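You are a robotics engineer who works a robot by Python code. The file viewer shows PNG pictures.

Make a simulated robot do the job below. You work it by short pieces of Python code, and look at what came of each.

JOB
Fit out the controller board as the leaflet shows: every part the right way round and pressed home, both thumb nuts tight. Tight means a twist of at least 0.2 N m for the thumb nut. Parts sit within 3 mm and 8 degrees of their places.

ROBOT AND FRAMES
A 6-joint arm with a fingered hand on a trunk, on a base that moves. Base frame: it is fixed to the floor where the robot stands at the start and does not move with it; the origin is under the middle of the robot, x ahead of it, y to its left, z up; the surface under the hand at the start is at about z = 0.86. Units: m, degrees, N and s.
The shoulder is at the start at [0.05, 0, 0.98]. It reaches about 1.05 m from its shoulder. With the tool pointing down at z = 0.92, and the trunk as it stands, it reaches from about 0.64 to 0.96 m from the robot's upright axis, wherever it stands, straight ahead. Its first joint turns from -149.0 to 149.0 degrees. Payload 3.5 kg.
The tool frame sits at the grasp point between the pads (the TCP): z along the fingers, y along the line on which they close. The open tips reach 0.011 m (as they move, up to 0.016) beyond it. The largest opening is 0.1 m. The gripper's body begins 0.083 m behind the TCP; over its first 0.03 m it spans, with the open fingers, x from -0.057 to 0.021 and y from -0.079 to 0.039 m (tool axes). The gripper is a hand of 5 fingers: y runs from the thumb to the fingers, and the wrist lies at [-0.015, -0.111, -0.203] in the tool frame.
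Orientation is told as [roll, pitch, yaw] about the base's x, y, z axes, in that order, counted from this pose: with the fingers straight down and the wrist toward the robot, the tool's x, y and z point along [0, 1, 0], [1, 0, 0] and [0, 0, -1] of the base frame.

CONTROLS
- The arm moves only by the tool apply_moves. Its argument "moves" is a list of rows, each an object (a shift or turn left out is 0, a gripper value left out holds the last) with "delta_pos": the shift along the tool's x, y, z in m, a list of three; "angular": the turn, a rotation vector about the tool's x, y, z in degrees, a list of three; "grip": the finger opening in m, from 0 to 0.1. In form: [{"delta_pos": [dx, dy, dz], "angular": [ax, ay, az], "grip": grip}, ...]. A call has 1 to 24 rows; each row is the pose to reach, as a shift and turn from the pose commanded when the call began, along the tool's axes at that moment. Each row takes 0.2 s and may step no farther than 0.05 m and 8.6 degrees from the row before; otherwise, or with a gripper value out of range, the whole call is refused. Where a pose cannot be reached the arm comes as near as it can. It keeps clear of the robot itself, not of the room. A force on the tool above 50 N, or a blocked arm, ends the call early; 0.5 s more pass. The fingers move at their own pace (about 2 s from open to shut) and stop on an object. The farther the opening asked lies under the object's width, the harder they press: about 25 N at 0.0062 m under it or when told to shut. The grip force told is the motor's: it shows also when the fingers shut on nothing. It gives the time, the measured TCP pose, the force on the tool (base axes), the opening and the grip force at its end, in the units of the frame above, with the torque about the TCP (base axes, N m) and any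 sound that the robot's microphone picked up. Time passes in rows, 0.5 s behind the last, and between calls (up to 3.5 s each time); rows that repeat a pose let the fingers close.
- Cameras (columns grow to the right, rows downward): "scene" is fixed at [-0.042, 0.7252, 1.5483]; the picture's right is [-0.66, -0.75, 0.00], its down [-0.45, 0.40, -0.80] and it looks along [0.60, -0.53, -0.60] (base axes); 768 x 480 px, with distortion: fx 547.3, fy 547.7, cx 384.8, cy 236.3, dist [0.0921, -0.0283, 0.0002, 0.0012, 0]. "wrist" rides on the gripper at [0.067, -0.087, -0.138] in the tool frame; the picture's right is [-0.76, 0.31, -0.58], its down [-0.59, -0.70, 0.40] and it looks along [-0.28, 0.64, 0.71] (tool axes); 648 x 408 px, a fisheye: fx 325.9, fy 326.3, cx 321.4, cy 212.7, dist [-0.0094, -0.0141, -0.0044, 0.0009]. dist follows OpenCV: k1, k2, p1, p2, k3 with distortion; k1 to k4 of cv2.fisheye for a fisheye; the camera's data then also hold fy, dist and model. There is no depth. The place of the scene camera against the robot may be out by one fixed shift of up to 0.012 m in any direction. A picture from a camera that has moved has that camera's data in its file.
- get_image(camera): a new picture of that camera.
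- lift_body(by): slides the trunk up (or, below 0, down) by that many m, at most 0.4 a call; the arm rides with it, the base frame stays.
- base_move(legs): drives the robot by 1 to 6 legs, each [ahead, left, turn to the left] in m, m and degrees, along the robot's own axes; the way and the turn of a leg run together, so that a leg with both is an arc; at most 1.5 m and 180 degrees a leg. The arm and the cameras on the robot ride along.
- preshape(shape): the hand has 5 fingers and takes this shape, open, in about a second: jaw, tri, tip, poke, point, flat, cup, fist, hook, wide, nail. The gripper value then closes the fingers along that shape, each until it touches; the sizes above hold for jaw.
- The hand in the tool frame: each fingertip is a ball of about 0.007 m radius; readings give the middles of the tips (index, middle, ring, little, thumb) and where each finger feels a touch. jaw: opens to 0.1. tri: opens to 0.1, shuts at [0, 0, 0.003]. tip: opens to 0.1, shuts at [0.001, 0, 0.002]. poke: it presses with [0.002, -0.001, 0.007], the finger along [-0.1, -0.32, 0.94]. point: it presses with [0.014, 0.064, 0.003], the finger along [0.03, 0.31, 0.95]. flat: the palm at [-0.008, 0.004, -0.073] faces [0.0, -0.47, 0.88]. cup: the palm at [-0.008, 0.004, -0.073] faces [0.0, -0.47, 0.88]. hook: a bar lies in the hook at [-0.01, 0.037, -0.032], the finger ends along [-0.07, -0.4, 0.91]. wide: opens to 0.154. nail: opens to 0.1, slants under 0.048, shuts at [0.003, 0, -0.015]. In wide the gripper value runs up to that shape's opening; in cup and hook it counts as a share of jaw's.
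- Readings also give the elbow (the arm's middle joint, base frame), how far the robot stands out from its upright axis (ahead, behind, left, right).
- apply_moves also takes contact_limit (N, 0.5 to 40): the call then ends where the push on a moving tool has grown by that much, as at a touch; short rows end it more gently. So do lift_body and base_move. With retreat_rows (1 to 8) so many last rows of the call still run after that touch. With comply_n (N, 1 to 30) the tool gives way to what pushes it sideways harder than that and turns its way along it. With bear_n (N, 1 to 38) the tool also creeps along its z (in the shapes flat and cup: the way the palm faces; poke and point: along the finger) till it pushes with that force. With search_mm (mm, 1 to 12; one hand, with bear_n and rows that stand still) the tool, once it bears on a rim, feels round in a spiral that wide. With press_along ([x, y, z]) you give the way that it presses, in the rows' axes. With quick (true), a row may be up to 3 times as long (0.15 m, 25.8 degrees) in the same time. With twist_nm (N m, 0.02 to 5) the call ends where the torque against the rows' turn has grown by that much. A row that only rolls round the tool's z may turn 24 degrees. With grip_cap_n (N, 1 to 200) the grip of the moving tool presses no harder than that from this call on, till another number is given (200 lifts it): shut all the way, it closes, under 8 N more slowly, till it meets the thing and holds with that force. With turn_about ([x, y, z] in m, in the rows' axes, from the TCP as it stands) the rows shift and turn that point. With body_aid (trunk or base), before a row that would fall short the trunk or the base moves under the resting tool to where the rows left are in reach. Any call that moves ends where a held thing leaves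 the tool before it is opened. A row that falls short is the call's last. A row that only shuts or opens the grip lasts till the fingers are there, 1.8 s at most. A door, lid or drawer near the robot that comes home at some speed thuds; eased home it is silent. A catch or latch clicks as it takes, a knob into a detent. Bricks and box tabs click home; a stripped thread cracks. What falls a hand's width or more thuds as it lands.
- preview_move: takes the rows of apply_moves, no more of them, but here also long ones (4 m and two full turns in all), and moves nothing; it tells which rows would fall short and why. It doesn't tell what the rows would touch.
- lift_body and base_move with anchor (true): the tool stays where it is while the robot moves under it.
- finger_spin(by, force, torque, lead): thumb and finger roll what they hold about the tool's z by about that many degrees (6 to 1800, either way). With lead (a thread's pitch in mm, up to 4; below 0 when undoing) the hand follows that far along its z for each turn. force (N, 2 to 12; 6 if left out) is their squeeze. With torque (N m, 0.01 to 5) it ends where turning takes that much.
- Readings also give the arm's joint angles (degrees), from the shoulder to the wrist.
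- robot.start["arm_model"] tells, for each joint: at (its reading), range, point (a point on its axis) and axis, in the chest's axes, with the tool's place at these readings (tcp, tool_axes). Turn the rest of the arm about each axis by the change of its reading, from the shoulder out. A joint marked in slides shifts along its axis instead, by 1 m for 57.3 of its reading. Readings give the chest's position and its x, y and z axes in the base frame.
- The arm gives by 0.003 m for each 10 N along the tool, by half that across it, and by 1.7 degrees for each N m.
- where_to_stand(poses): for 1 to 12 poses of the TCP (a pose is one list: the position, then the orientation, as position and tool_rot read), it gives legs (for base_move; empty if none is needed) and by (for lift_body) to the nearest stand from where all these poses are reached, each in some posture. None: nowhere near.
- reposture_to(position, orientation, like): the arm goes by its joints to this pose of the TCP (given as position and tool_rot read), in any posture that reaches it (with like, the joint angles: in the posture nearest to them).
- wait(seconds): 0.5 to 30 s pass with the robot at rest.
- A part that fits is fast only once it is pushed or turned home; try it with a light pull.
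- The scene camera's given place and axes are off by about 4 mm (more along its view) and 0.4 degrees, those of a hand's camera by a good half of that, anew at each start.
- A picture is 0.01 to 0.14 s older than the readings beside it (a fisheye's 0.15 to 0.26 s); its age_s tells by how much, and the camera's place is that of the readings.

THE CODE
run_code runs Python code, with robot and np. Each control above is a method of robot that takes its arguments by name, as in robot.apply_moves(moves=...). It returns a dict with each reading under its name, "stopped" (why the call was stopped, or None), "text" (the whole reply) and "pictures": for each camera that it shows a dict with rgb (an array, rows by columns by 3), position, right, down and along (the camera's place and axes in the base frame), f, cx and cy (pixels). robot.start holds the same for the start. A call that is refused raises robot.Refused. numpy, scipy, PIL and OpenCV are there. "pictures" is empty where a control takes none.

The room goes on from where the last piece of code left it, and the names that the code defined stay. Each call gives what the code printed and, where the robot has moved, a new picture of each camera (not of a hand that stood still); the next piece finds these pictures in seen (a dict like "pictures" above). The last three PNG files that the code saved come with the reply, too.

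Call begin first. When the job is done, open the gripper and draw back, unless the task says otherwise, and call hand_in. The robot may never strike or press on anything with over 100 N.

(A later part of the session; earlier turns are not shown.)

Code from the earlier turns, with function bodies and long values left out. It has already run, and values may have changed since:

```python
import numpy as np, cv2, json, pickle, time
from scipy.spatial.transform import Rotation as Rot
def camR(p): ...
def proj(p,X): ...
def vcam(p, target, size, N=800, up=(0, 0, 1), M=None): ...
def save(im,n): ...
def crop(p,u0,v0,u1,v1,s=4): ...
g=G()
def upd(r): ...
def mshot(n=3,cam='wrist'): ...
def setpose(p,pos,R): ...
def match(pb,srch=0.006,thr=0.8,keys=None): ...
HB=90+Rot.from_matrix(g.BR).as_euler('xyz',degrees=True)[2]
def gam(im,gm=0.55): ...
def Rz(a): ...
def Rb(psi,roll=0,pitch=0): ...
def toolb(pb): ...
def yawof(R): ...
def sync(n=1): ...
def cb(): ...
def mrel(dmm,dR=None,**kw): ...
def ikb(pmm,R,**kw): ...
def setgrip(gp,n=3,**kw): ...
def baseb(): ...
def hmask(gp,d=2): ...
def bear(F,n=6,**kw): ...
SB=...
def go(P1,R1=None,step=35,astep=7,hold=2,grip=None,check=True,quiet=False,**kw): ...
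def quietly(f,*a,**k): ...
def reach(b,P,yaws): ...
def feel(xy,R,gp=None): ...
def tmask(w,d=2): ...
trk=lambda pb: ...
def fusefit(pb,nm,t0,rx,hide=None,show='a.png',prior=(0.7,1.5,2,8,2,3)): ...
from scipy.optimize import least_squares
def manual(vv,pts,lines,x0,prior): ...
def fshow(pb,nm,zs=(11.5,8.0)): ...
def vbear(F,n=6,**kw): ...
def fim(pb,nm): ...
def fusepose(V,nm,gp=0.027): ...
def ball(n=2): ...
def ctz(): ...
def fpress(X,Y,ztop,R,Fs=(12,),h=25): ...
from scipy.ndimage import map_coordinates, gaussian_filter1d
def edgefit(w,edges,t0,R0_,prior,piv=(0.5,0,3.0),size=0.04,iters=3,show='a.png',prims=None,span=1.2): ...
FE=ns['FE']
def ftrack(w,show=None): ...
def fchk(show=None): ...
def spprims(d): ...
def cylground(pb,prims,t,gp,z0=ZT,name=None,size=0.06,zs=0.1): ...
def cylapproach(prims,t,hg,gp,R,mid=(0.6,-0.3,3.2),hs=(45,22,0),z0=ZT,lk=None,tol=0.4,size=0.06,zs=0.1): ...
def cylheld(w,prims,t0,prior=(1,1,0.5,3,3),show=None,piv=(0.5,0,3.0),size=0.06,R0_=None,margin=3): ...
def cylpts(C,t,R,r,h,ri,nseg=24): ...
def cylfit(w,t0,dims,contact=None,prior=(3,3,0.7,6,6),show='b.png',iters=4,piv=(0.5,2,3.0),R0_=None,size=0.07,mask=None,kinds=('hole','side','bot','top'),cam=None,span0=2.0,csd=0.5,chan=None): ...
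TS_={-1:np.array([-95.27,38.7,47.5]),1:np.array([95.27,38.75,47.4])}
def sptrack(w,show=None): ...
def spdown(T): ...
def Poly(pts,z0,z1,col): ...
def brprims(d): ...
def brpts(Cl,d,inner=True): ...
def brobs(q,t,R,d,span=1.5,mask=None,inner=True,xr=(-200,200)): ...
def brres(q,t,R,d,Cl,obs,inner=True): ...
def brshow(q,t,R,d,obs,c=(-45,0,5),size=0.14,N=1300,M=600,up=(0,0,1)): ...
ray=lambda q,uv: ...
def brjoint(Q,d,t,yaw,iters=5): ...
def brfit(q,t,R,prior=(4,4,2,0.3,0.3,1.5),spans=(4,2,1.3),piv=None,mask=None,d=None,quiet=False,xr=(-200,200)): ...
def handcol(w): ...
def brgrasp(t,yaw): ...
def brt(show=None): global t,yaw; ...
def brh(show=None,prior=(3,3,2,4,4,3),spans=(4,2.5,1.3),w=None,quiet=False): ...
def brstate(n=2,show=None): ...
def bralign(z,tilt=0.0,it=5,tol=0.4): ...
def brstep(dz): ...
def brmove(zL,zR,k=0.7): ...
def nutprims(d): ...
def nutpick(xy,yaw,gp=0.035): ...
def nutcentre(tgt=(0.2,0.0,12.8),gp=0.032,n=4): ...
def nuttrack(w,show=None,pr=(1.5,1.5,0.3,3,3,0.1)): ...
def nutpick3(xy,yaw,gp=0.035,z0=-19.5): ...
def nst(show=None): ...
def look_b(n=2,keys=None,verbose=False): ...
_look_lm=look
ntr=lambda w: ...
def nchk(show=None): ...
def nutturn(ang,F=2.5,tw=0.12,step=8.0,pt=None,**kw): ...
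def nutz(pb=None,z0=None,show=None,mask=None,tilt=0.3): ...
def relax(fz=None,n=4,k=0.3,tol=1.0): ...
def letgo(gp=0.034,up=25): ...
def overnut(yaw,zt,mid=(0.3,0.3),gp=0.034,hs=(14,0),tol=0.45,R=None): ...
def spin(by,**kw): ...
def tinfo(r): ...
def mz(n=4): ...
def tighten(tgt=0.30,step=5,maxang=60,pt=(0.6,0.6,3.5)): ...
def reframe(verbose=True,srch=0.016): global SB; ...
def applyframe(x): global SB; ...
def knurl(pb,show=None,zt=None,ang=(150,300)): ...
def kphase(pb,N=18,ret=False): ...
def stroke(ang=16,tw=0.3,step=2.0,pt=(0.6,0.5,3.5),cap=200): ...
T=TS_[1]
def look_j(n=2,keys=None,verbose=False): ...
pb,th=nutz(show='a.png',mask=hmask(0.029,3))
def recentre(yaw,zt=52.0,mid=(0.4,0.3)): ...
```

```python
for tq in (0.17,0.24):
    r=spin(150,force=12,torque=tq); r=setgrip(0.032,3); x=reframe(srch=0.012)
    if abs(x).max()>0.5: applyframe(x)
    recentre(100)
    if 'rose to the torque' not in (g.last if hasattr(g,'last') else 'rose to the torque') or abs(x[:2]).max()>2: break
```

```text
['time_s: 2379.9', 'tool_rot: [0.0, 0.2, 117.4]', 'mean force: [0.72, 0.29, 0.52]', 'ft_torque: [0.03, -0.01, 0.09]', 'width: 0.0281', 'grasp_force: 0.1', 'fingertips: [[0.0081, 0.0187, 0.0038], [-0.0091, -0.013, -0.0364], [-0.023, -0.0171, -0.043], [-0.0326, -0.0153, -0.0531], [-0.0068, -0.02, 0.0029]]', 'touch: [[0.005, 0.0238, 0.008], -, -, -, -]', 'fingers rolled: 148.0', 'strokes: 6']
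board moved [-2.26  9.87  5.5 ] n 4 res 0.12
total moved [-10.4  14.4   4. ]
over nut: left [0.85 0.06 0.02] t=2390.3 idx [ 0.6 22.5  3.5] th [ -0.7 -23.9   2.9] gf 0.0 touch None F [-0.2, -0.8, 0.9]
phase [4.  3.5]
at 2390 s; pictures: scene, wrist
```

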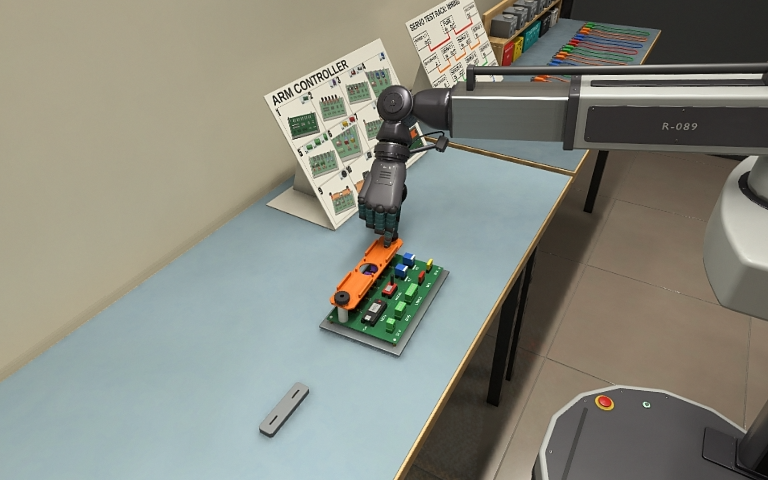

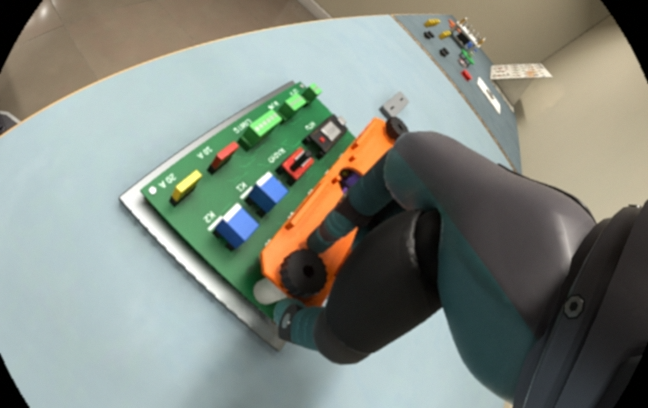

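```python
r=mrel([0,0,28],step=0.004,contact_limit=3,quiet=True); print(r['stopped']); sync(1)
x=reframe(srch=0.006); applyframe(x); g.joff=np.zeros(3)
r=upd(robot.preshape(shape='tri')); r=setgrip(0.031,3)
pb=overnut(105,52.3,mid=(0.3,0.5),gp=0.031); pb=look_j(4); print(kphase(pb)); pb,th=nutz(pb,mask=hmask(0.031,3),show='a.png'); print(ikb(*cb()))
```

```text
None
board moved [ 0.07 -0.1  -0.05] n 13 res 0.15
total moved [-10.3  14.3   3.9]
over nut: left [0.51 0.26 0.08] t=2401.9 idx [ 7.8 22.7  4.1] th [ -0.1 -22.6   3.2] gf 0.2 touch None F [0.7, 0.0, 0.1]
[5.6 4.3]
  nut z 40.37 [-0.18 -0.03  0.12 -0.21 -0.18] [3.7] in tool [ 0.16 -0.09 11.89] tcp z 52.26
{'yaw': 12.2, 'el': -5.3, 'L': 0.657, 'bend': 89.7, 'ok': True}
at 2402 s; pictures: scene, wrist, a.png
```

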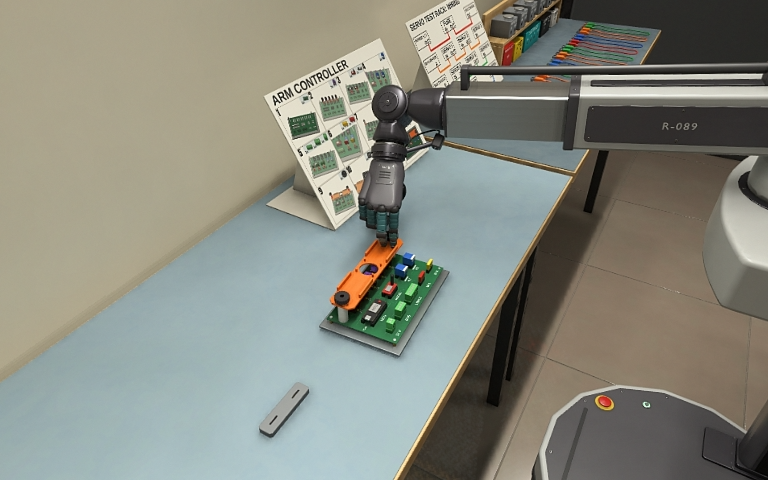

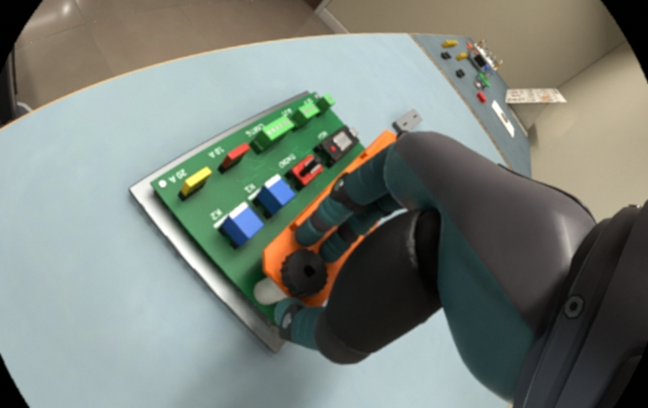

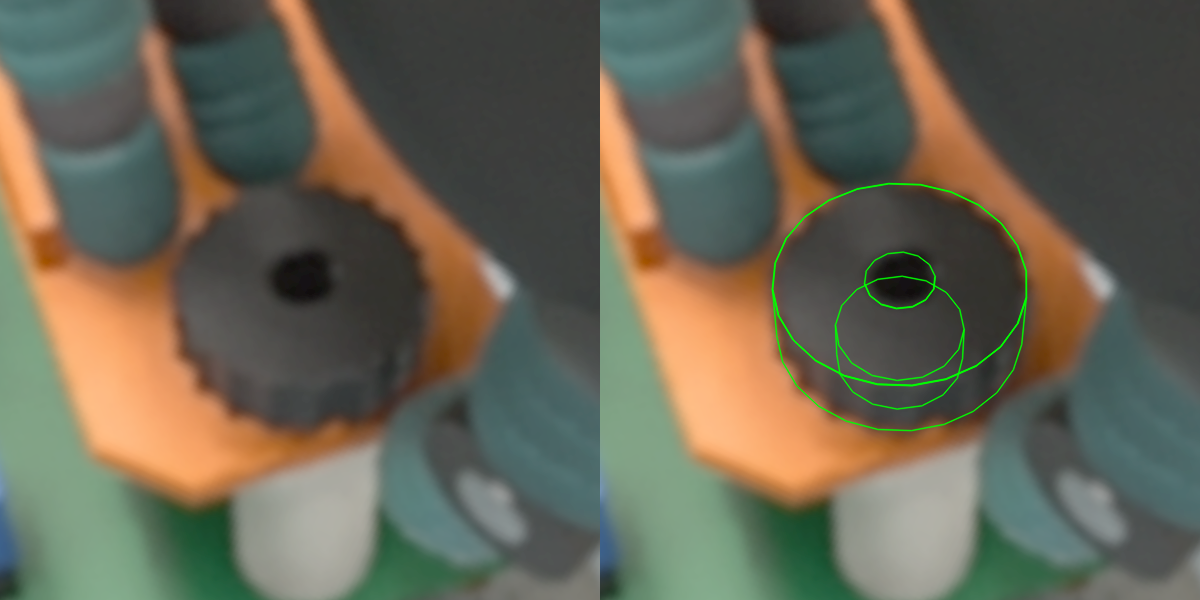

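```python
def kph2(pb,N=18,lo=-72,hi=2):
    C=pb['position']*1e3; a0=np.arctan2(C[1]-T[1],C[0]-T[0]); im=pb['rgb'].astype(float)
    a=a0+np.radians(np.arange(lo,hi,1.0)); pr=0
    for r in (12.2,12.5,12.8):
        X=np.c_[T[0]+r*np.cos(a),T[1]+r*np.sin(a),np.full(len(a),45.1)]; U=proj(pb,X*1e-3); pr=pr+map_coordinates(im@np.array([1,0,-0.5]),[U[:,1],U[:,0]],order=3)
    pr=pr-gaussian_filter1d(pr,10,mode='nearest'); wv=np.hanning(len(a))**0.5; c=-(pr*wv*np.exp(1j*N*a)).sum()
    return round(np.degrees(np.angle(c))/N%(360/N),1),round(abs(c))
def logline(tot):
    M=[];F=[]
    for i in range(3): r=upd(robot.wait(seconds=0.5)); M.append(r['ft_torque'][2]); F.append(np.array(r['mean force'])@g.BR)
    pb=look_j(2); p,Rt=toolb(pb); th=Rt.T@(np.array([T[0],T[1],49.0])-p*1e3); F=np.mean(F,0); Ft=Rt.T@F
    tc=[None if a is None else (np.array(a)*1e3).round(1).tolist() for a in np.array(r.get('touch',[None]*5),dtype=object)[[0,1,4]]]
    print('%5.1f Mz %.3f ph %s Ftool %s nut %s gf %.0f'%(tot,np.mean(M),kph2(pb),Ft.round(1),th.round(1),r['grasp_force']),tc); return np.mean(M),Ft,th
print(kph2(pb))
r=setgrip(0.0,4,grip_cap_n=10); r=setgrip(0.0,4,grip_cap_n=200); m,Ft,th=logline(0); th0=th.copy()
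y0=yawof(cb()[1])
for i in range(9):
    r=quietly(nutturn,3,F=0,tw=0.4,step=1.5,pt=(0.3,0.5,3.5)); m,Ft,th=logline(y0-yawof(cb()[1]))
    if m>0.29 or abs(Ft[:2]).max()>3 or abs(th-th0)[:2].max()>2: break
for c in (12,5): r=setgrip(0.0,1,grip_cap_n=c)
r=setgrip(0.031,4,grip_cap_n=7); pb=look_j(4); print('open',kph2(pb),kphase(pb)); reframe(srch=0.008);
```

```text
(np.float64(6.2), 1046)
  0.0 Mz -0.040 ph (np.float64(6.2), 912) Ftool [-1.  -1.  -0.3] nut [0.1 0.8 3.3] gf 24 [[9.1, 9.5, 3.2], [-9.0, 8.0, 3.1], [-0.7, -10.7, 3.0]]
  2.4 Mz -0.013 ph (np.float64(12.6), 88) Ftool [-0.6 -9.6  0.9] nut [0.3 3.2 2.4] gf 25 [None, None, [-0.7, 3.5, -6.4]]
open (np.float64(6.2), 247) [ 4.6 14.5]
board moved [-6.39 -4.73  1.31] n 1 res 0.0
at 2416 s; pictures: scene, wrist
```

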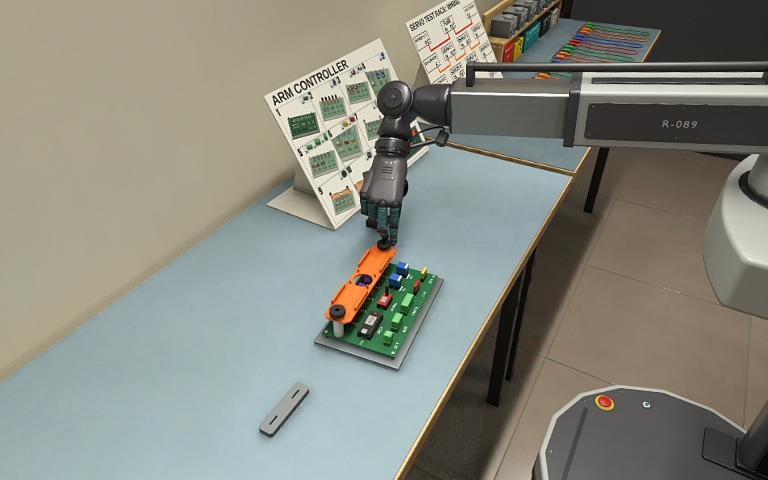

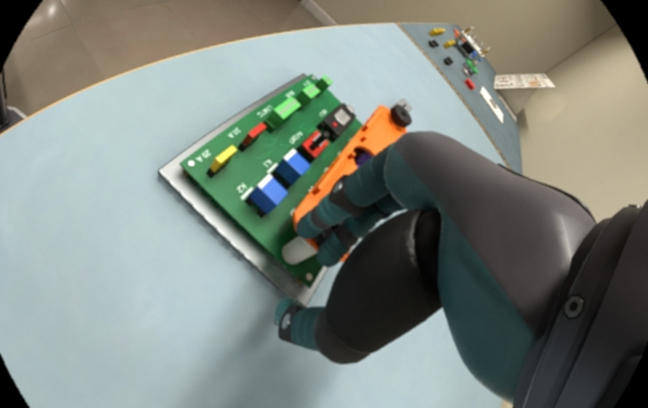

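```python
r=upd(robot.wait(seconds=1)); print(tinfo(r),r.get('touch'),(np.array(r['fingertips'])*1e3).round(1).tolist())
def reframe2(guess):
    s=mshot(4,'scene'); best=None
    for dx in np.arange(-8,9,8):
      for dy in np.arange(-8,9,8):
        for da in (-4,0,4):
            x=np.array(guess,float)+[dx,dy,da]; Rr=Rz(x[2]); q=setpose(SB,Rr.T@(SB['position']-np.array([x[0],x[1],0])*1e-3),Rr.T@camR(SB)); q['rgb']=s['rgb']
            ms=match(q,0.006,0.83,keys=('TL','BL','BR','USB','MCU','RADIO','K1','K2','V12','BUS','LIM','A10','A20'))
            if best is None or len(ms)>len(best[1]): best=(x,ms)
    x,ms=best; X=np.array([FE[k]['X'][:2]*1e3 for k in ms]); D=np.array([v[2][:2]*1e3 for v in ms.values()]); Y=(X+D)@Rz(x[2])[:2,:2].T+x[:2]
    s_=least_squares(lambda x:(X@Rz(x[2])[:2,:2].T+x[:2]-Y).ravel(),x,loss='soft_l1',f_scale=0.4); print('board moved',s_.x.round(2),len(ms),np.abs(s_.fun).mean().round(2)); return s_.x
x=reframe2([-25,-5,3])
s=mshot(4,'scene'); save(crop(s,330,180,460,300,7),'a.png')
```

```text
gf 0.1 w 29.8 F [18.6  5.2 11.8] M [0.28, 0.08, -0.22] touch [None, [-8.0, 28.1, 3.2], None] [None, [-0.008, 0.0281, 0.0032], None, None, None] [[7.4, 22.0, 4.2], [-9.0, 19.5, 3.3], [-23.7, -17.0, -40.6], [-32.6, -15.5, -49.0], [-0.4, -23.4, 2.7]]
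board moved [-29.51  -4.2    2.97] 11 0.18
at 2417 s; pictures: scene, wrist, a.png
```

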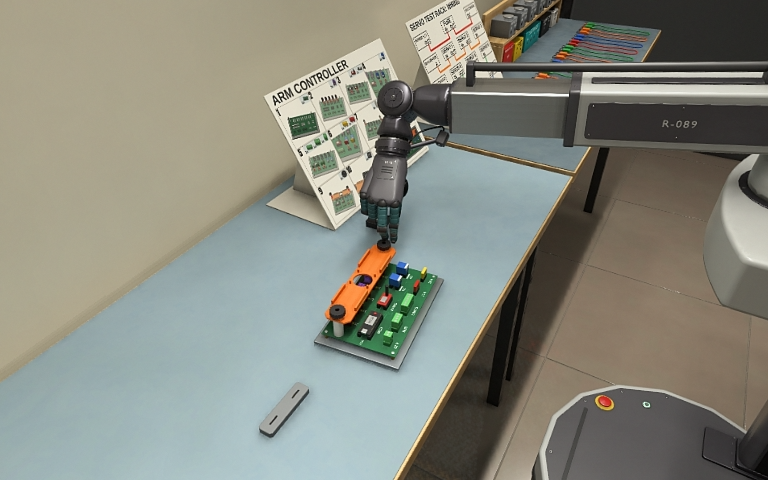

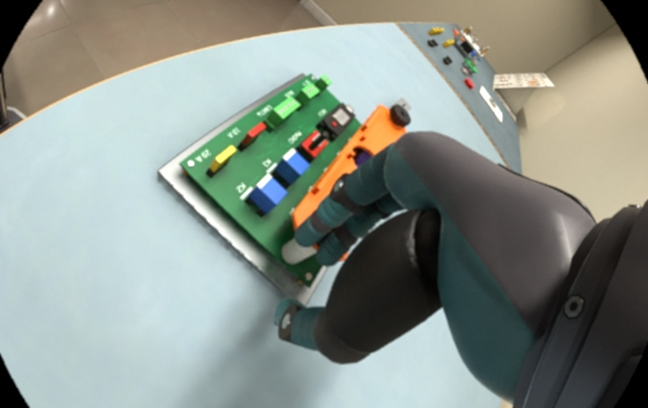

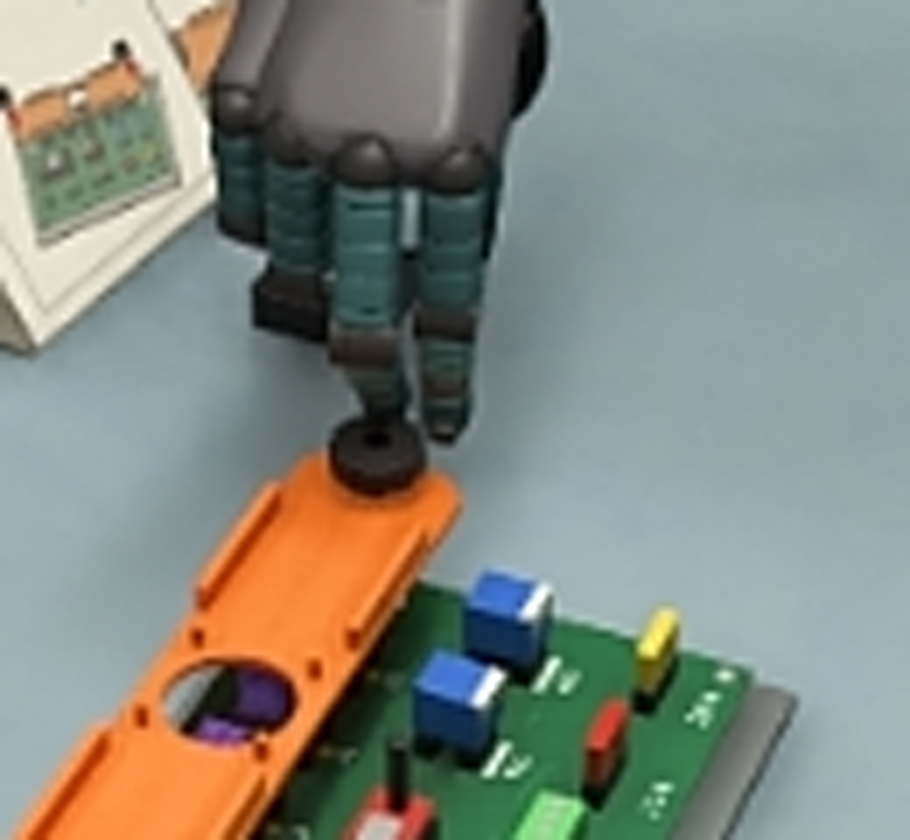

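```python
sync(1)
for d in ([2,0.6,1],[3,0.8,1.5],[4,1,2]):
    r=mrel(d,hold=2,quiet=True,step=0.001); print(tinfo(r))
r=mrel([6,0,35],step=0.004,contact_limit=4,quiet=True); print(r['stopped'],tinfo(r)); sync(1)
x=reframe2([-29.5,-4.2,3]); applyframe(x); x=reframe(srch=0.004); applyframe(x); g.joff=np.zeros(3)
print('board centre moved (mm, base):',((g.BO-np.array([0.4892,0.2337,0.8792]))*1e3).round(1),'heading',Rot.from_matrix(g.BR).as_euler('xyz',degrees=True)[2]-(HB-90))
```

```text
gf 0.2 w 30.4 F [16.7  5.  10.4] M [0.31, 0.1, -0.18] touch [None, [-7.9, 31.2, 3.0], None]
gf 0.1 w 31.9 F [14.6  5.   5.6] M [0.18, 0.05, -0.15] touch [None, [-8.5, 35.0, 2.1], None]
gf 0.0 w 32.0 F [4.5 0.7 0.7] M [0.01, 0.0, -0.04] touch [None, [-8.4, 34.8, 3.1], None]
OFF/STOP  None [-0.0073  0.0065 -0.0028]
None gf 0.0 w 31.1 F [-0.5  0.2  0.4] M [0.0, -0.03, -0.01] touch [None, None, None]
board moved [-31.95  -4.83   3.15] 9 0.13
total moved [-42.3   9.4   7.1]
board moved [ 0. -0. -0.] n 9 res 0.14
total moved [-42.3   9.4   7.1]
board centre moved (mm, base): [-6.3 42.8 -0. ] heading 7.081657949670074
at 2423 s; pictures: scene, wrist
```

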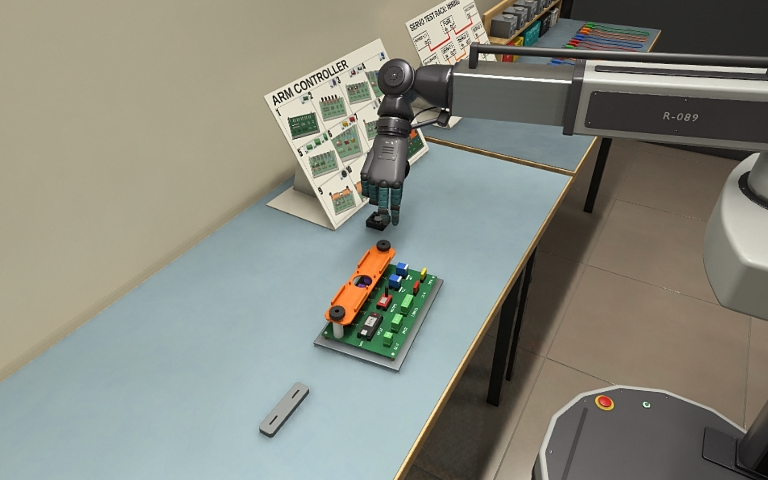

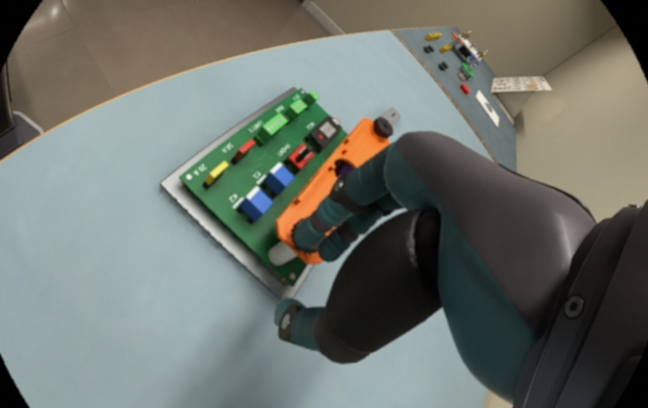

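```python
def se2(x): M=np.eye(3); M[:2,:2]=Rz(x[2])[:2,:2]; M[:2,2]=x[:2]; return M
g.Tc=se2([-8.11,4.48,-1.51])@se2([-2.26,9.87,5.5])@se2([0.07,-0.1,-0.05])@se2([-31.95,-4.83,3.15])
_applyframe=applyframe
def applyframe(x):
    quietly(_applyframe,x); g.Tc=g.Tc@se2(x); print('board off its start by',g.Tc[:2,2].round(1),'mm, %.1f deg'%np.degrees(np.arctan2(g.Tc[1,0],g.Tc[0,0])))
def o2c(P): return (np.linalg.inv(g.Tc)@[P[0],P[1],1])[:2]
applyframe(np.zeros(3))
for s in (1,-1): print(s,o2c(TS_[s])-TS_[s][:2])
print('base',baseb(), 'fan',o2c([183,147]))
pb=_look_lm(3); print(pb['ok']); pb=_look_lm(3); print(pb['ok'])
save(gam(vcam(pb,[0.1,-0.03,-0.01],0.12,900)['rgb'],0.7),'a.png')
```

```text
board off its start by [-41.6   7.3] mm, 7.1 deg
1 [ 44.4107 -24.4284]
-1 [45.8615 -0.9099]
base [ 288.5036 -626.2262] fan [240.101  110.9155]
True
True
at 2423 s; pictures: a.png
```

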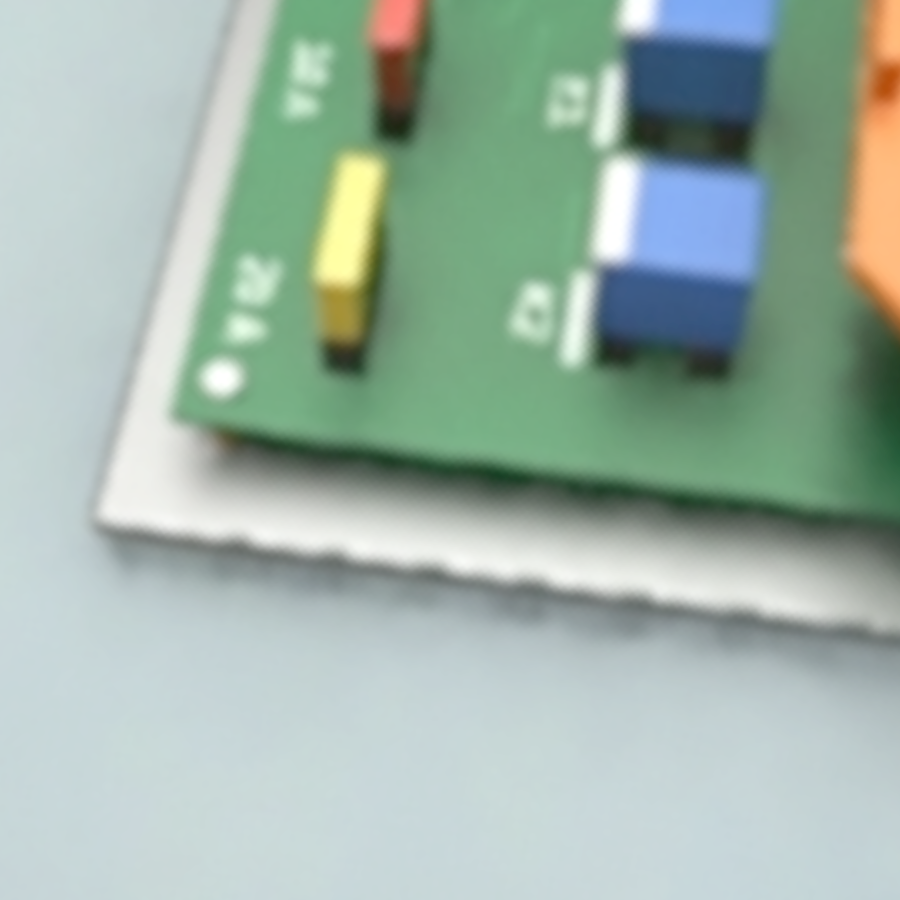

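```python
T=TS_[1]; r=setgrip(0.027,3,grip_cap_n=200)
go([T[0],T[1],85],Rb(88),quiet=True)
pb=overnut(88,53.0,mid=(0.3,0.8),gp=0.027)
r=setgrip(0.021,4); print(tinfo(r))
d=np.array([42,-22,0.]); 
for i in range(5):
    r=mrel(d/5,step=0.001,hold=1,quiet=True,contact_limit=16); print(tinfo(r),r['stopped'])
    tc=r.get('touch',[None]*5)
    if r['stopped'] or not (tc[0] or tc[1]): break
r=mrel(-d/np.linalg.norm(d)*2.5,hold=2,quiet=True); print(tinfo(r))
x=reframe2([38*(i+1)/5,-3*(i+1)/5,-10*(i+1)/5])
```

```text
over nut: left [ 0.02  0.02 -0.58] t=2428.4 idx [ 7.9 20.3  4.5] th [ -0.1 -20.2   2.5] gf 0.1 touch None F [0.1, 0.4, 0.8]
gf 0.0 w 20.5 F [ 0.2 -0.2  0.2] M [-0.01, -0.05, 0.01] touch [None, None, None]
gf 0.0 w 23.0 F [-4.3  1.1  0.2] M [0.0, -0.03, -0.05] touch [[5.6, 16.8, 4.3], [-7.8, 19.9, 5.3], None] None
gf 0.0 w 22.0 F [-8.5  3.  -0.2] M [0.04, 0.03, -0.05] touch [[7.1, 16.2, 3.8], [-7.4, 20.4, 5.5], None] None
gf 0.1 w 23.3 F [-8.1  2.6 -0.3] M [0.02, 0.03, 0.05] touch [[6.5, 16.2, 3.6], [-8.4, 14.7, 3.4], None] None
gf 0.1 w 22.2 F [-10.1   1.6   0.3] M [0.05, 0.01, -0.03] touch [[7.0, 17.1, 3.2], [-7.9, 16.5, 3.6], None] None
gf 0.0 w 22.2 F [-6.8  1.  -1.4] M [-0.05, 0.05, -0.01] touch [[5.9, 14.6, 3.6], [-7.2, 14.9, 3.3], None] None
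gf 0.0 w 22.4 F [-3.8  0.3 -0.8] M [0.01, -0.02, 0.01] touch [[6.5, 13.9, 3.6], [-6.6, 14.5, 2.8], None]
board moved [ 31.42  -2.07 -10.32] 13 0.18
at 2444 s; pictures: scene, wrist
```

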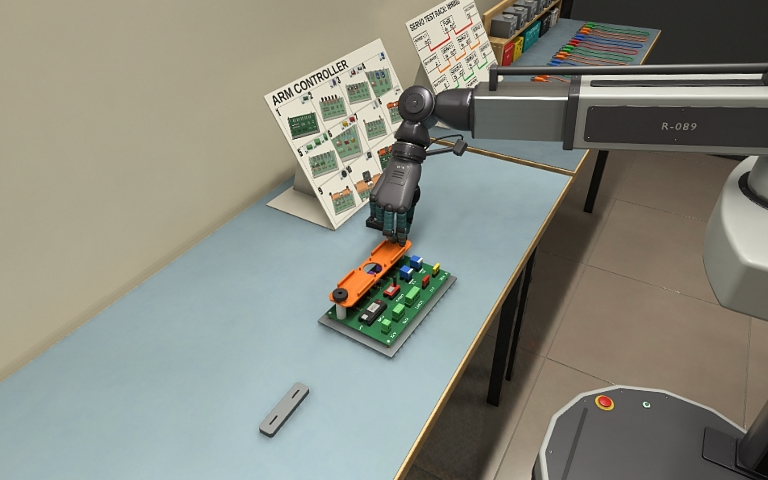

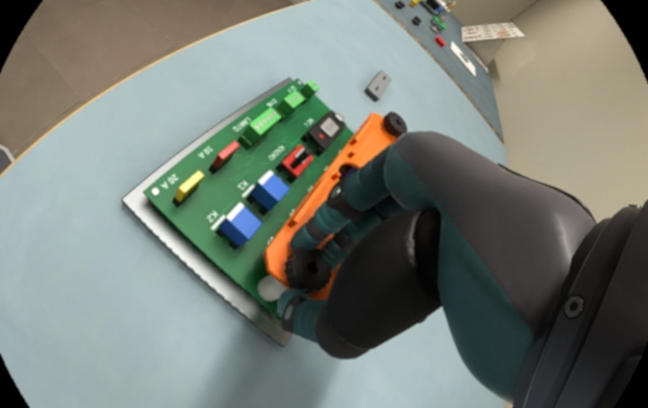

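```python
import inspect
applyframe(x)
r=upd(robot.wait(seconds=0.5)); print(tinfo(r), cb()[0], yawof(cb()[1]))
r=mrel([-2,0,0],hold=2,quiet=True,contact_limit=4); print(tinfo(r))
r=setgrip(0.027,4); print(tinfo(r))
r=upd(robot.wait(seconds=0.5)); print(tinfo(r))
```

```text
board off its start by [-10.1   9.1] mm, -3.2 deg
gf 0.0 w 19.9 F [-2.4 -0.2 -0.7] M [0.01, 0.04, 0.02] touch [[5.8, 15.4, 2.9], [-7.2, 14.6, 4.5], None] [98.1257 37.7665 54.0153] 98.3207620959502
gf 0.1 w 22.1 F [-0.4 -0.9  0. ] M [-0.03, -0.01, 0.01] touch [[6.1, 13.5, 3.1], [-6.4, 13.5, 4.0], None]
gf 0.1 w 29.0 F [ 0.3 -0.3 -0.8] M [0.03, -0.04, 0.01] touch [None, None, None]
gf 0.1 w 29.0 F [ 0.5 -1.3 -0.3] M [-0.04, 0.01, 0.05] touch [None, None, None]
at 2448 s; pictures: scene, wrist
```

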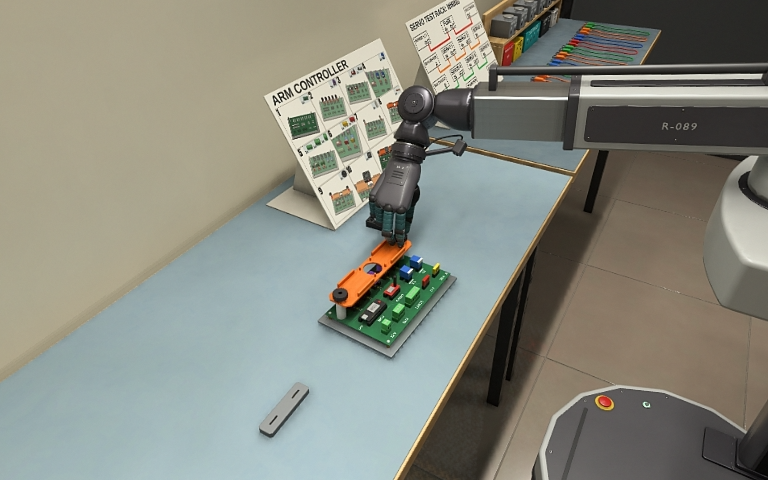

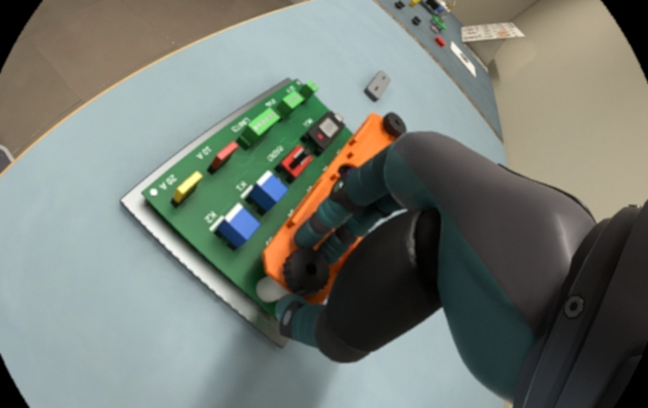

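```python
r=mrel([0,0,38],step=0.004,contact_limit=3,quiet=True); print(r['stopped']); sync(1)
xx=reframe(srch=0.006); 
```

```text
None
board moved [-0.   -0.01  0.  ] n 13 res 0.17
at 2450 s; pictures: scene, wrist
```

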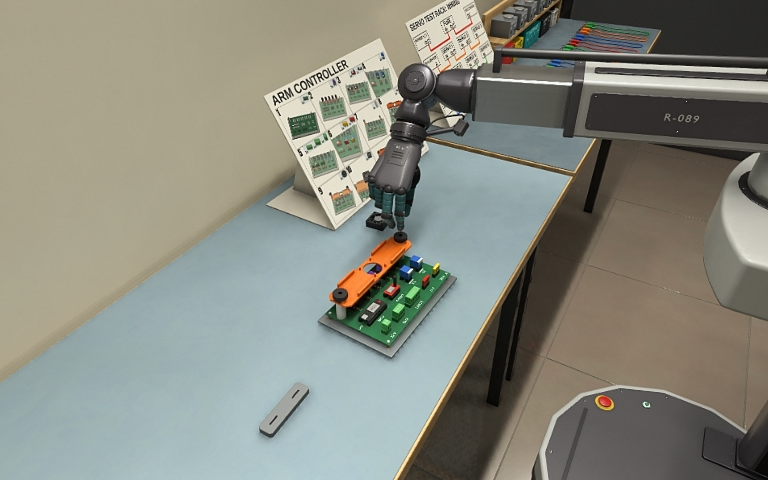

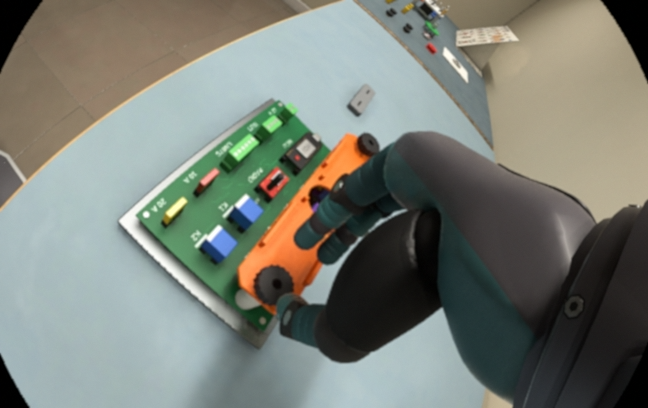

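```python
g.joff=np.zeros(3); T=np.array(TS_[1]); print(T)
print(reach(baseb(),np.array([T[0],T[1],60]),[125,110,90,70,50]))
for gp in (0.016,0.012,0.008):
    r=setgrip(gp,4,grip_cap_n=200); r=upd(robot.wait(seconds=0.5)); f=np.array(r['fingertips'])*1e3; print(gp,r['width'],f.round(1).tolist())
print(r['text'])
```

```text
[95.27 38.75 47.4 ]
125:0.66/97 110:0.63/89 90:0.59/76 70:0.56/64 50:0.53/53
0.016 0.0164 [[9.6, 15.4, 4.1], [-9.3, 15.1, 3.7], [-24.0, -16.3, -42.4], [-32.9, -16.7, -48.9], [0.3, -15.6, 2.8]]
0.012 0.0132 [[9.1, 13.7, 3.3], [-8.2, 13.0, 4.1], [-23.6, -16.5, -40.6], [-33.2, -14.3, -48.2], [0.5, -14.3, 3.6]]
0.008 0.0099 [[9.8, 10.8, 2.8], [-8.7, 11.2, 4.1], [-23.8, -15.8, -41.7], [-33.3, -16.3, -48.7], [0.6, -12.2, 3.0]]
time_s: 2456.5
position: [0.5574, 0.1633, 0.9697]
tool_rot: [-0.1, 0.3, 113.7]
wrist_force: [-0.6, 0.0, -0.7]
mean force: [0.1, -0.02, 0.07]
ft_torque: [0.02, -0.01, -0.01]
width: 0.0099
grasp_force: 0.1
shape: tri
fingertips: [[0.0098, 0.0108, 0.0028], [-0.0087, 0.0112, 0.0041], [-0.0238, -0.0158, -0.0417], [-0.0333, -0.0163, -0.0487], [0.0006, -0.0122, 0.003]]
joint angles: [-11.9, 88.0, 0.0, 7.3, 36.6, -84.2, -85.6]
elbow: [0.5328, 0.0194, 1.1757]
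trunk travel left (down, up): [-0.691, 0.019]
robot x, y, heading: [0.046, -0.2582, 18.8]
stands out: [0.688, 0.331, 0.31, 0.318]
chest position: [0.0463, -0.2567, 1.1957]
chest axes: [[0.9465, 0.3227, 0.0006], [-0.3227, 0.9465, -0.001], [-0.0009, 0.0008, 1.0]]
at 2456 s; pictures: scene, wrist
```

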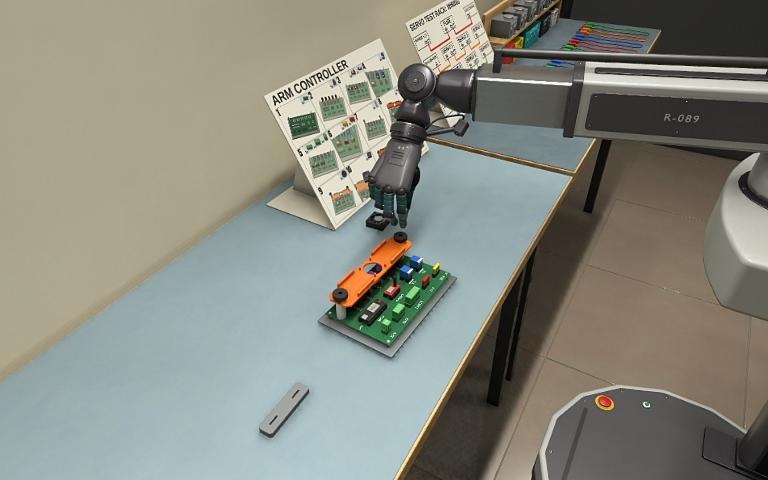

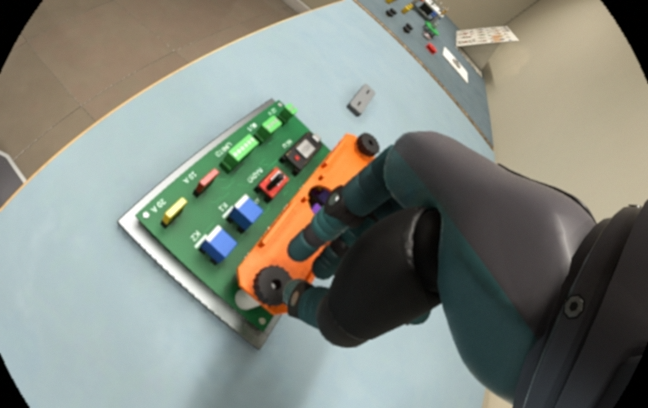

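```python
def circ3(r):
    f=np.array(r['fingertips'])[[0,1,4]]*1e3; A=np.c_[2*f[:,:2],np.ones(3)]; s=np.linalg.solve(A,(f[:,:2]**2).sum(1)); return s[:2],np.sqrt(s[2]+s[0]**2+s[1]**2),f
r=setgrip(0.011,4); 
cs=[]
for i in range(3):
    r=upd(robot.wait(seconds=0.5)); c,rr,f=circ3(r); cs.append(c); print(r['width'],c.round(1),round(rr,1),f.round(1).tolist())
mid=np.mean(cs,0)
pb=overnut(122,65.0,mid=mid,gp=0.011,hs=(10,0))
print(kph2(pb),kphase(pb))
c,rr,f=circ3(g.r); print(c,rr)
```

```text
0.0104 [1.7 1.1] 15.1 [[9.6, 14.0, 4.2], [-9.0, 11.8, 4.2], [0.4, -13.9, 2.3]]
0.0104 [1.7 1.1] 15.1 [[9.6, 14.0, 4.2], [-9.0, 11.8, 4.2], [0.4, -13.9, 2.3]]
0.0104 [1.7 1.1] 15.1 [[9.6, 14.0, 4.2], [-9.0, 11.8, 4.2], [0.4, -13.9, 2.3]]
over nut: left [-0.38 -0.09  0.08] t=2463.8 idx [ 9.6 14.   4.2] th [  0.4 -13.9   2.3] gf 0.0 touch None F [-0.7, 0.5, 0.5]
(np.float64(9.3), 666) [9.8 4.9]
[1.6908 1.1412] 15.096484449075328
at 2464 s; pictures: scene, wrist
```

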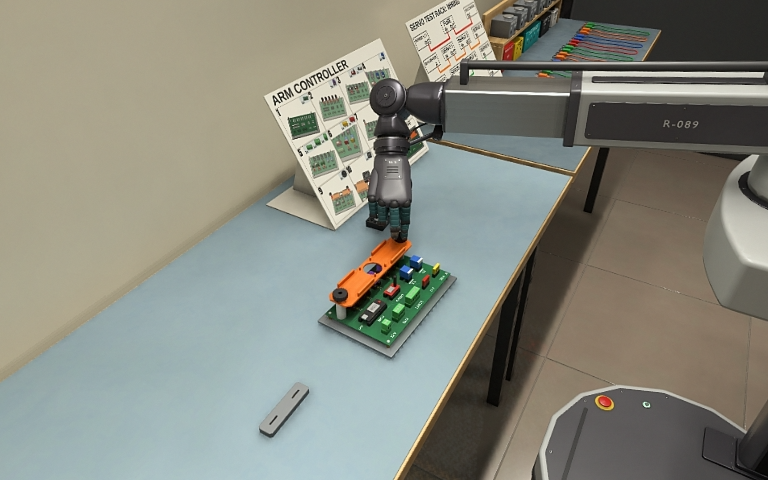

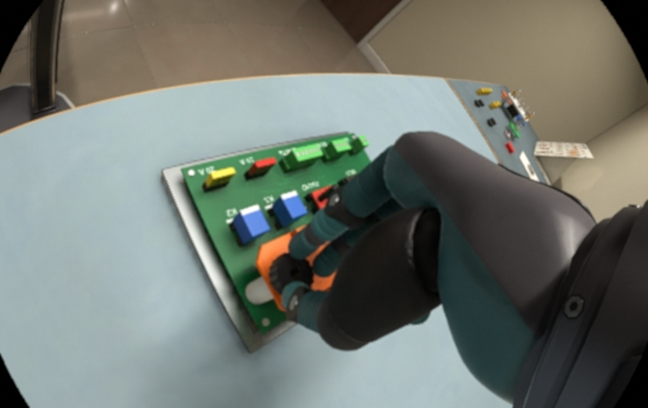

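```python
def st3(lbl=''):
    r=upd(robot.wait(seconds=0.5)); c,rr,f=circ3(r); pb=look_j(2); p,Rt=toolb(pb); th=Rt.T@(np.array([T[0],T[1],52.8])-p*1e3)
    F=np.array(r['mean force'])@g.BR
    tc=[None if a is None else (np.array(a)*1e3).round(1).tolist() for a in np.array(r.get('touch',[None]*5),dtype=object)[[0,1,4]]]
    print(lbl,'z %.1f nut top in tool'%(p[2]*1e3),th.round(1),'Ft',(Rt.T@F).round(1),'gf %.1f w %.1f'%(r['grasp_force'],r['width']*1e3),'M',r['ft_torque'],'ph',kph2(pb)[0]); print('    balls',f.round(1).tolist(),'r',np.hypot(*(f[:,:2]-th[:2]).T).round(1),'touch',tc); return th,Rt.T@F,f
r=mrel([0,0,-5],step=0.002,contact_limit=2,quiet=True); print(r['stopped']); sync(1); st3()
r=quietly(bear,6,6); st3('6')
```

```text
OFF/STOP  stopped in row 3: the force on the tool changed by as much as was asked; the commanded pose now lies on the row's line, as far along as the tool got [-0.0011 -0.0006  0.002 ]
stopped in row 3: the force on the tool changed by as much as was asked; the commanded pose now lies on the row's line, as far along as the tool got
 z 63.9 nut top in tool [ 1.7  1.2 11.1] Ft [-0.3 -0.1 -1.8] gf 0.0 w 9.9 M [0.04, 0.03, -0.04] ph 8.7
    balls [[7.8, 11.7, 3.2], [-7.7, 12.4, 4.2], [0.7, -13.7, 2.9]] r [12.1 14.6 15. ] touch [None, [-6.0, 12.5, 9.9], None]
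6 z 62.9 nut top in tool [ 2.   1.5 10.1] Ft [-0.7 -0.8 -4.7] gf 16.3 w 14.0 M [0.01, 0.01, 0.02] ph 8.7
    balls [[7.5, 11.7, 3.4], [-9.0, 12.3, 2.4], [-0.3, -9.9, 0.5]] r [11.6 15.4 11.6] touch [[7.9, 11.8, 9.2], [-5.8, 12.1, 9.3], [0.5, -9.1, 10.4]]
at 2468 s; pictures: scene, wrist
```

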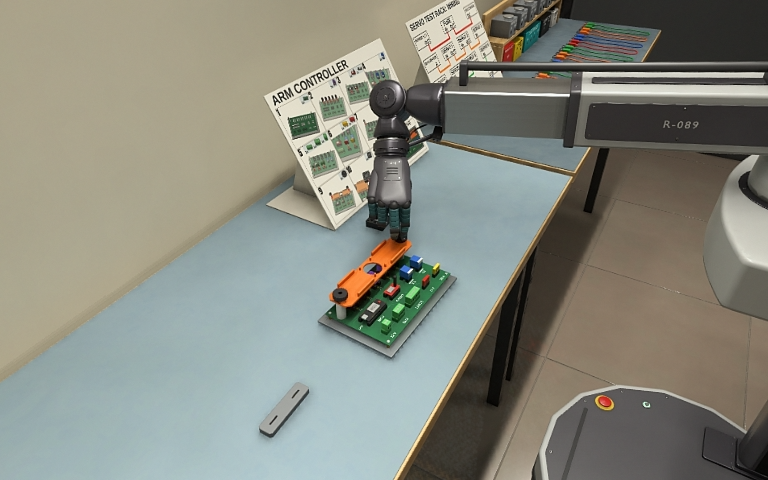

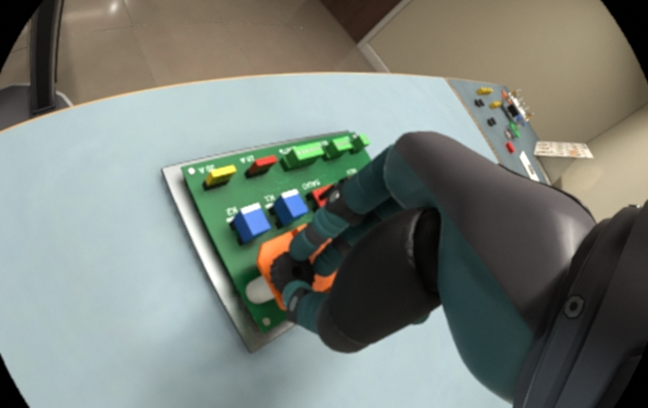

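```python
r=quietly(bear,14,8); st3('14')
r=quietly(bear,22,8); st3('22')
```

```text
14 z 62.6 nut top in tool [2.  1.9 9.8] Ft [ -2.1  -0.8 -13.3] gf 1.8 w 12.1 M [-0.04, -0.02, 0.0] ph 8.9
    balls [[8.4, 10.3, 3.3], [-9.0, 12.3, 2.4], [0.2, -8.8, 0.9]] r [10.5 15.1 10.9] touch [[8.1, 11.3, 8.9], [-5.6, 12.2, 10.4], [0.6, -9.5, 8.9]]
22 z 62.4 nut top in tool [2.1 2.2 9.6] Ft [ -3.3  -1.6 -20.9] gf 11.6 w 14.2 M [0.0, -0.02, -0.03] ph 8.7
    balls [[7.7, 12.3, 3.7], [-8.9, 13.3, 3.3], [0.2, -8.8, 0.9]] r [11.6 15.6 11.1] touch [[7.6, 13.1, 8.6], [-4.6, 11.6, 9.3], [0.4, -10.1, 9.1]]
at 2473 s; pictures: scene, wrist
```

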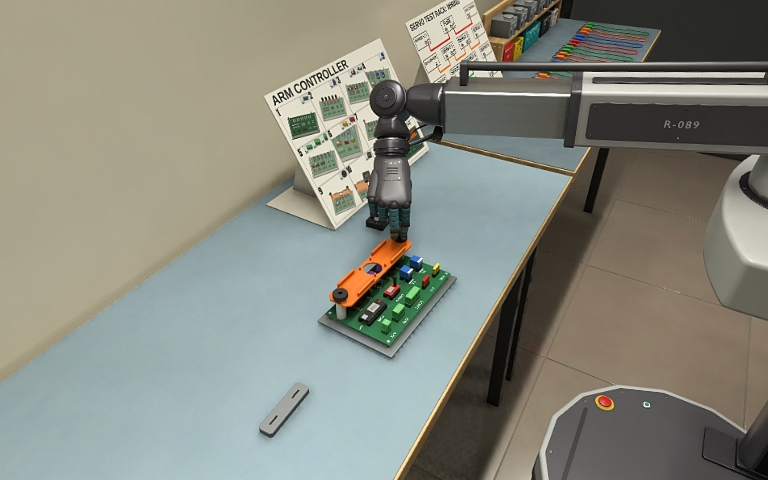

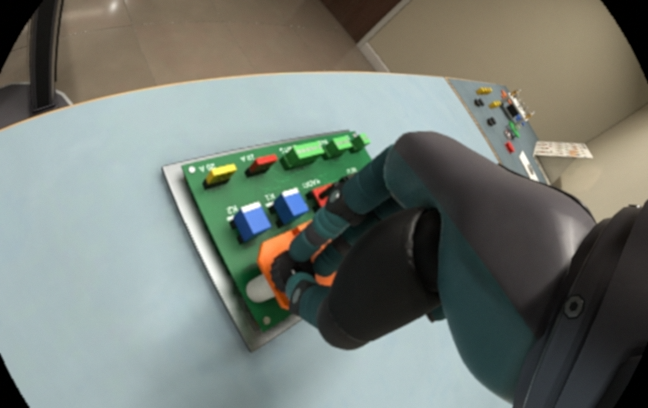

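```python
def stT(lbl='',n=4):
    M=[];F=[]
    for i in range(n): r=upd(robot.wait(seconds=0.5)); M.append(r['ft_torque']); F.append(r['mean force'])
    c,rr,f=circ3(r); pb=look_j(2); p,Rt=toolb(pb); th=Rt.T@(np.array([T[0],T[1],52.8])-p*1e3)
    F=np.mean(F,0)@g.BR; M=np.mean(M,0)@g.BR; arm=(np.array([T[0],T[1],52.8])-p*1e3)*1e-3; Mn=(M-np.cross(arm,F))[2]
    tc=[None if a is None else (np.array(a)*1e3).round(1).tolist() for a in np.array(r.get('touch',[None]*5),dtype=object)[[0,1,4]]]
    print(lbl,'yaw %.1f Mz %.3f (about nut %.3f)'%(yawof(Rt),M[2],Mn),'nut',th.round(1),'Ft',(Rt.T@F).round(1),'gf %.0f w %.1f'%(r['grasp_force'],r['width']*1e3),'ph',kph2(pb)); print('    balls',f.round(1).tolist(),'r',np.hypot(*(f[:,:2]-th[:2]).T).round(1),'touch',tc); return Mn,th,Rt.T@F,f
r=quietly(bear,30,8); Mn,th,Ft,f=stT('30')
for k in range(3):
    if abs(Ft[:2]).max()>8 or abs(th[:2]).max()>5: print('side'); break
    r=nutturn(6,F=30,tw=0.35,step=2.0,pt=th); Mn,th,Ft,f=stT()
```

```text
30 yaw 121.9 Mz -0.017 (about nut -0.014) nut [1.9 2.  9.3] Ft [ -3.4  -1.3 -27.7] gf 14 w 14.1 ph (np.float64(8.9), 1003)
    balls [[7.7, 12.3, 3.7], [-8.9, 11.4, 3.5], [0.2, -8.8, 0.9]] r [11.8 14.3 11. ] touch [[7.5, 12.6, 8.9], [-5.0, 12.3, 10.4], [1.2, -10.3, 8.8]]
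turned 5.6 dz -1.19 M [0.01, -0.03, 0.06] F [ 1.4  0.8 29.4] gf 14.2 None ["joints allow a turn about the tool's z of: [230.0, -50.0]"]
 yaw 116.3 Mz 0.095 (about nut 0.094) nut [1.2 2.1 9.2] Ft [ -0.7  -1.4 -30.3] gf 14 w 14.2 ph (np.float64(9.3), 741)
    balls [[8.3, 11.4, 3.1], [-8.8, 13.1, 2.9], [-2.2, -9.5, 1.4]] r [11.7 14.9 12.1] touch [[6.6, 13.6, 9.0], [-5.0, 10.9, 10.0], [-1.6, -9.8, 8.7]]
turned 5.8 dz 0.85 M [0.02, 0.04, 0.13] F [ 1.8 -2.2 29.8] gf 13.6 None ["joints allow a turn about the tool's z of: [220.0, -50.0]"]
 yaw 110.4 Mz 0.165 (about nut 0.159) nut [0.4 2.  9.2] Ft [  2.8  -1.3 -30.1] gf 14 w 14.2 ph (np.float64(9.4), 994)
    balls [[9.3, 10.0, 3.3], [-8.8, 13.1, 2.9], [-2.9, -9.3, -0.4]] r [12.  14.5 11.7] touch [[7.3, 12.8, 8.7], [-4.5, 13.0, 8.6], [-3.4, -10.1, 10.1]]
turned 6.0 dz 0.08 M [-0.02, 0.01, 0.24] F [ 4.9 -4.7 29.9] gf 13.5 None ["joints allow a turn about the tool's z of: [210.0, -60.0]"]
 yaw 104.4 Mz 0.220 (about nut 0.210) nut [-0.4  1.6  9.2] Ft [  6.2  -2.4 -30.1] gf 13 w 14.2 ph (np.float64(9.4), 861)
    balls [[9.1, 10.0, 2.8], [-9.1, 14.0, 2.8], [-5.1, -9.5, 0.1]] r [12.7 15.1 12.1] touch [[6.6, 13.1, 9.0], [-5.4, 12.2, 9.0], [-4.3, -10.1, 8.7]]
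at 2486 s; pictures: scene, wrist
```

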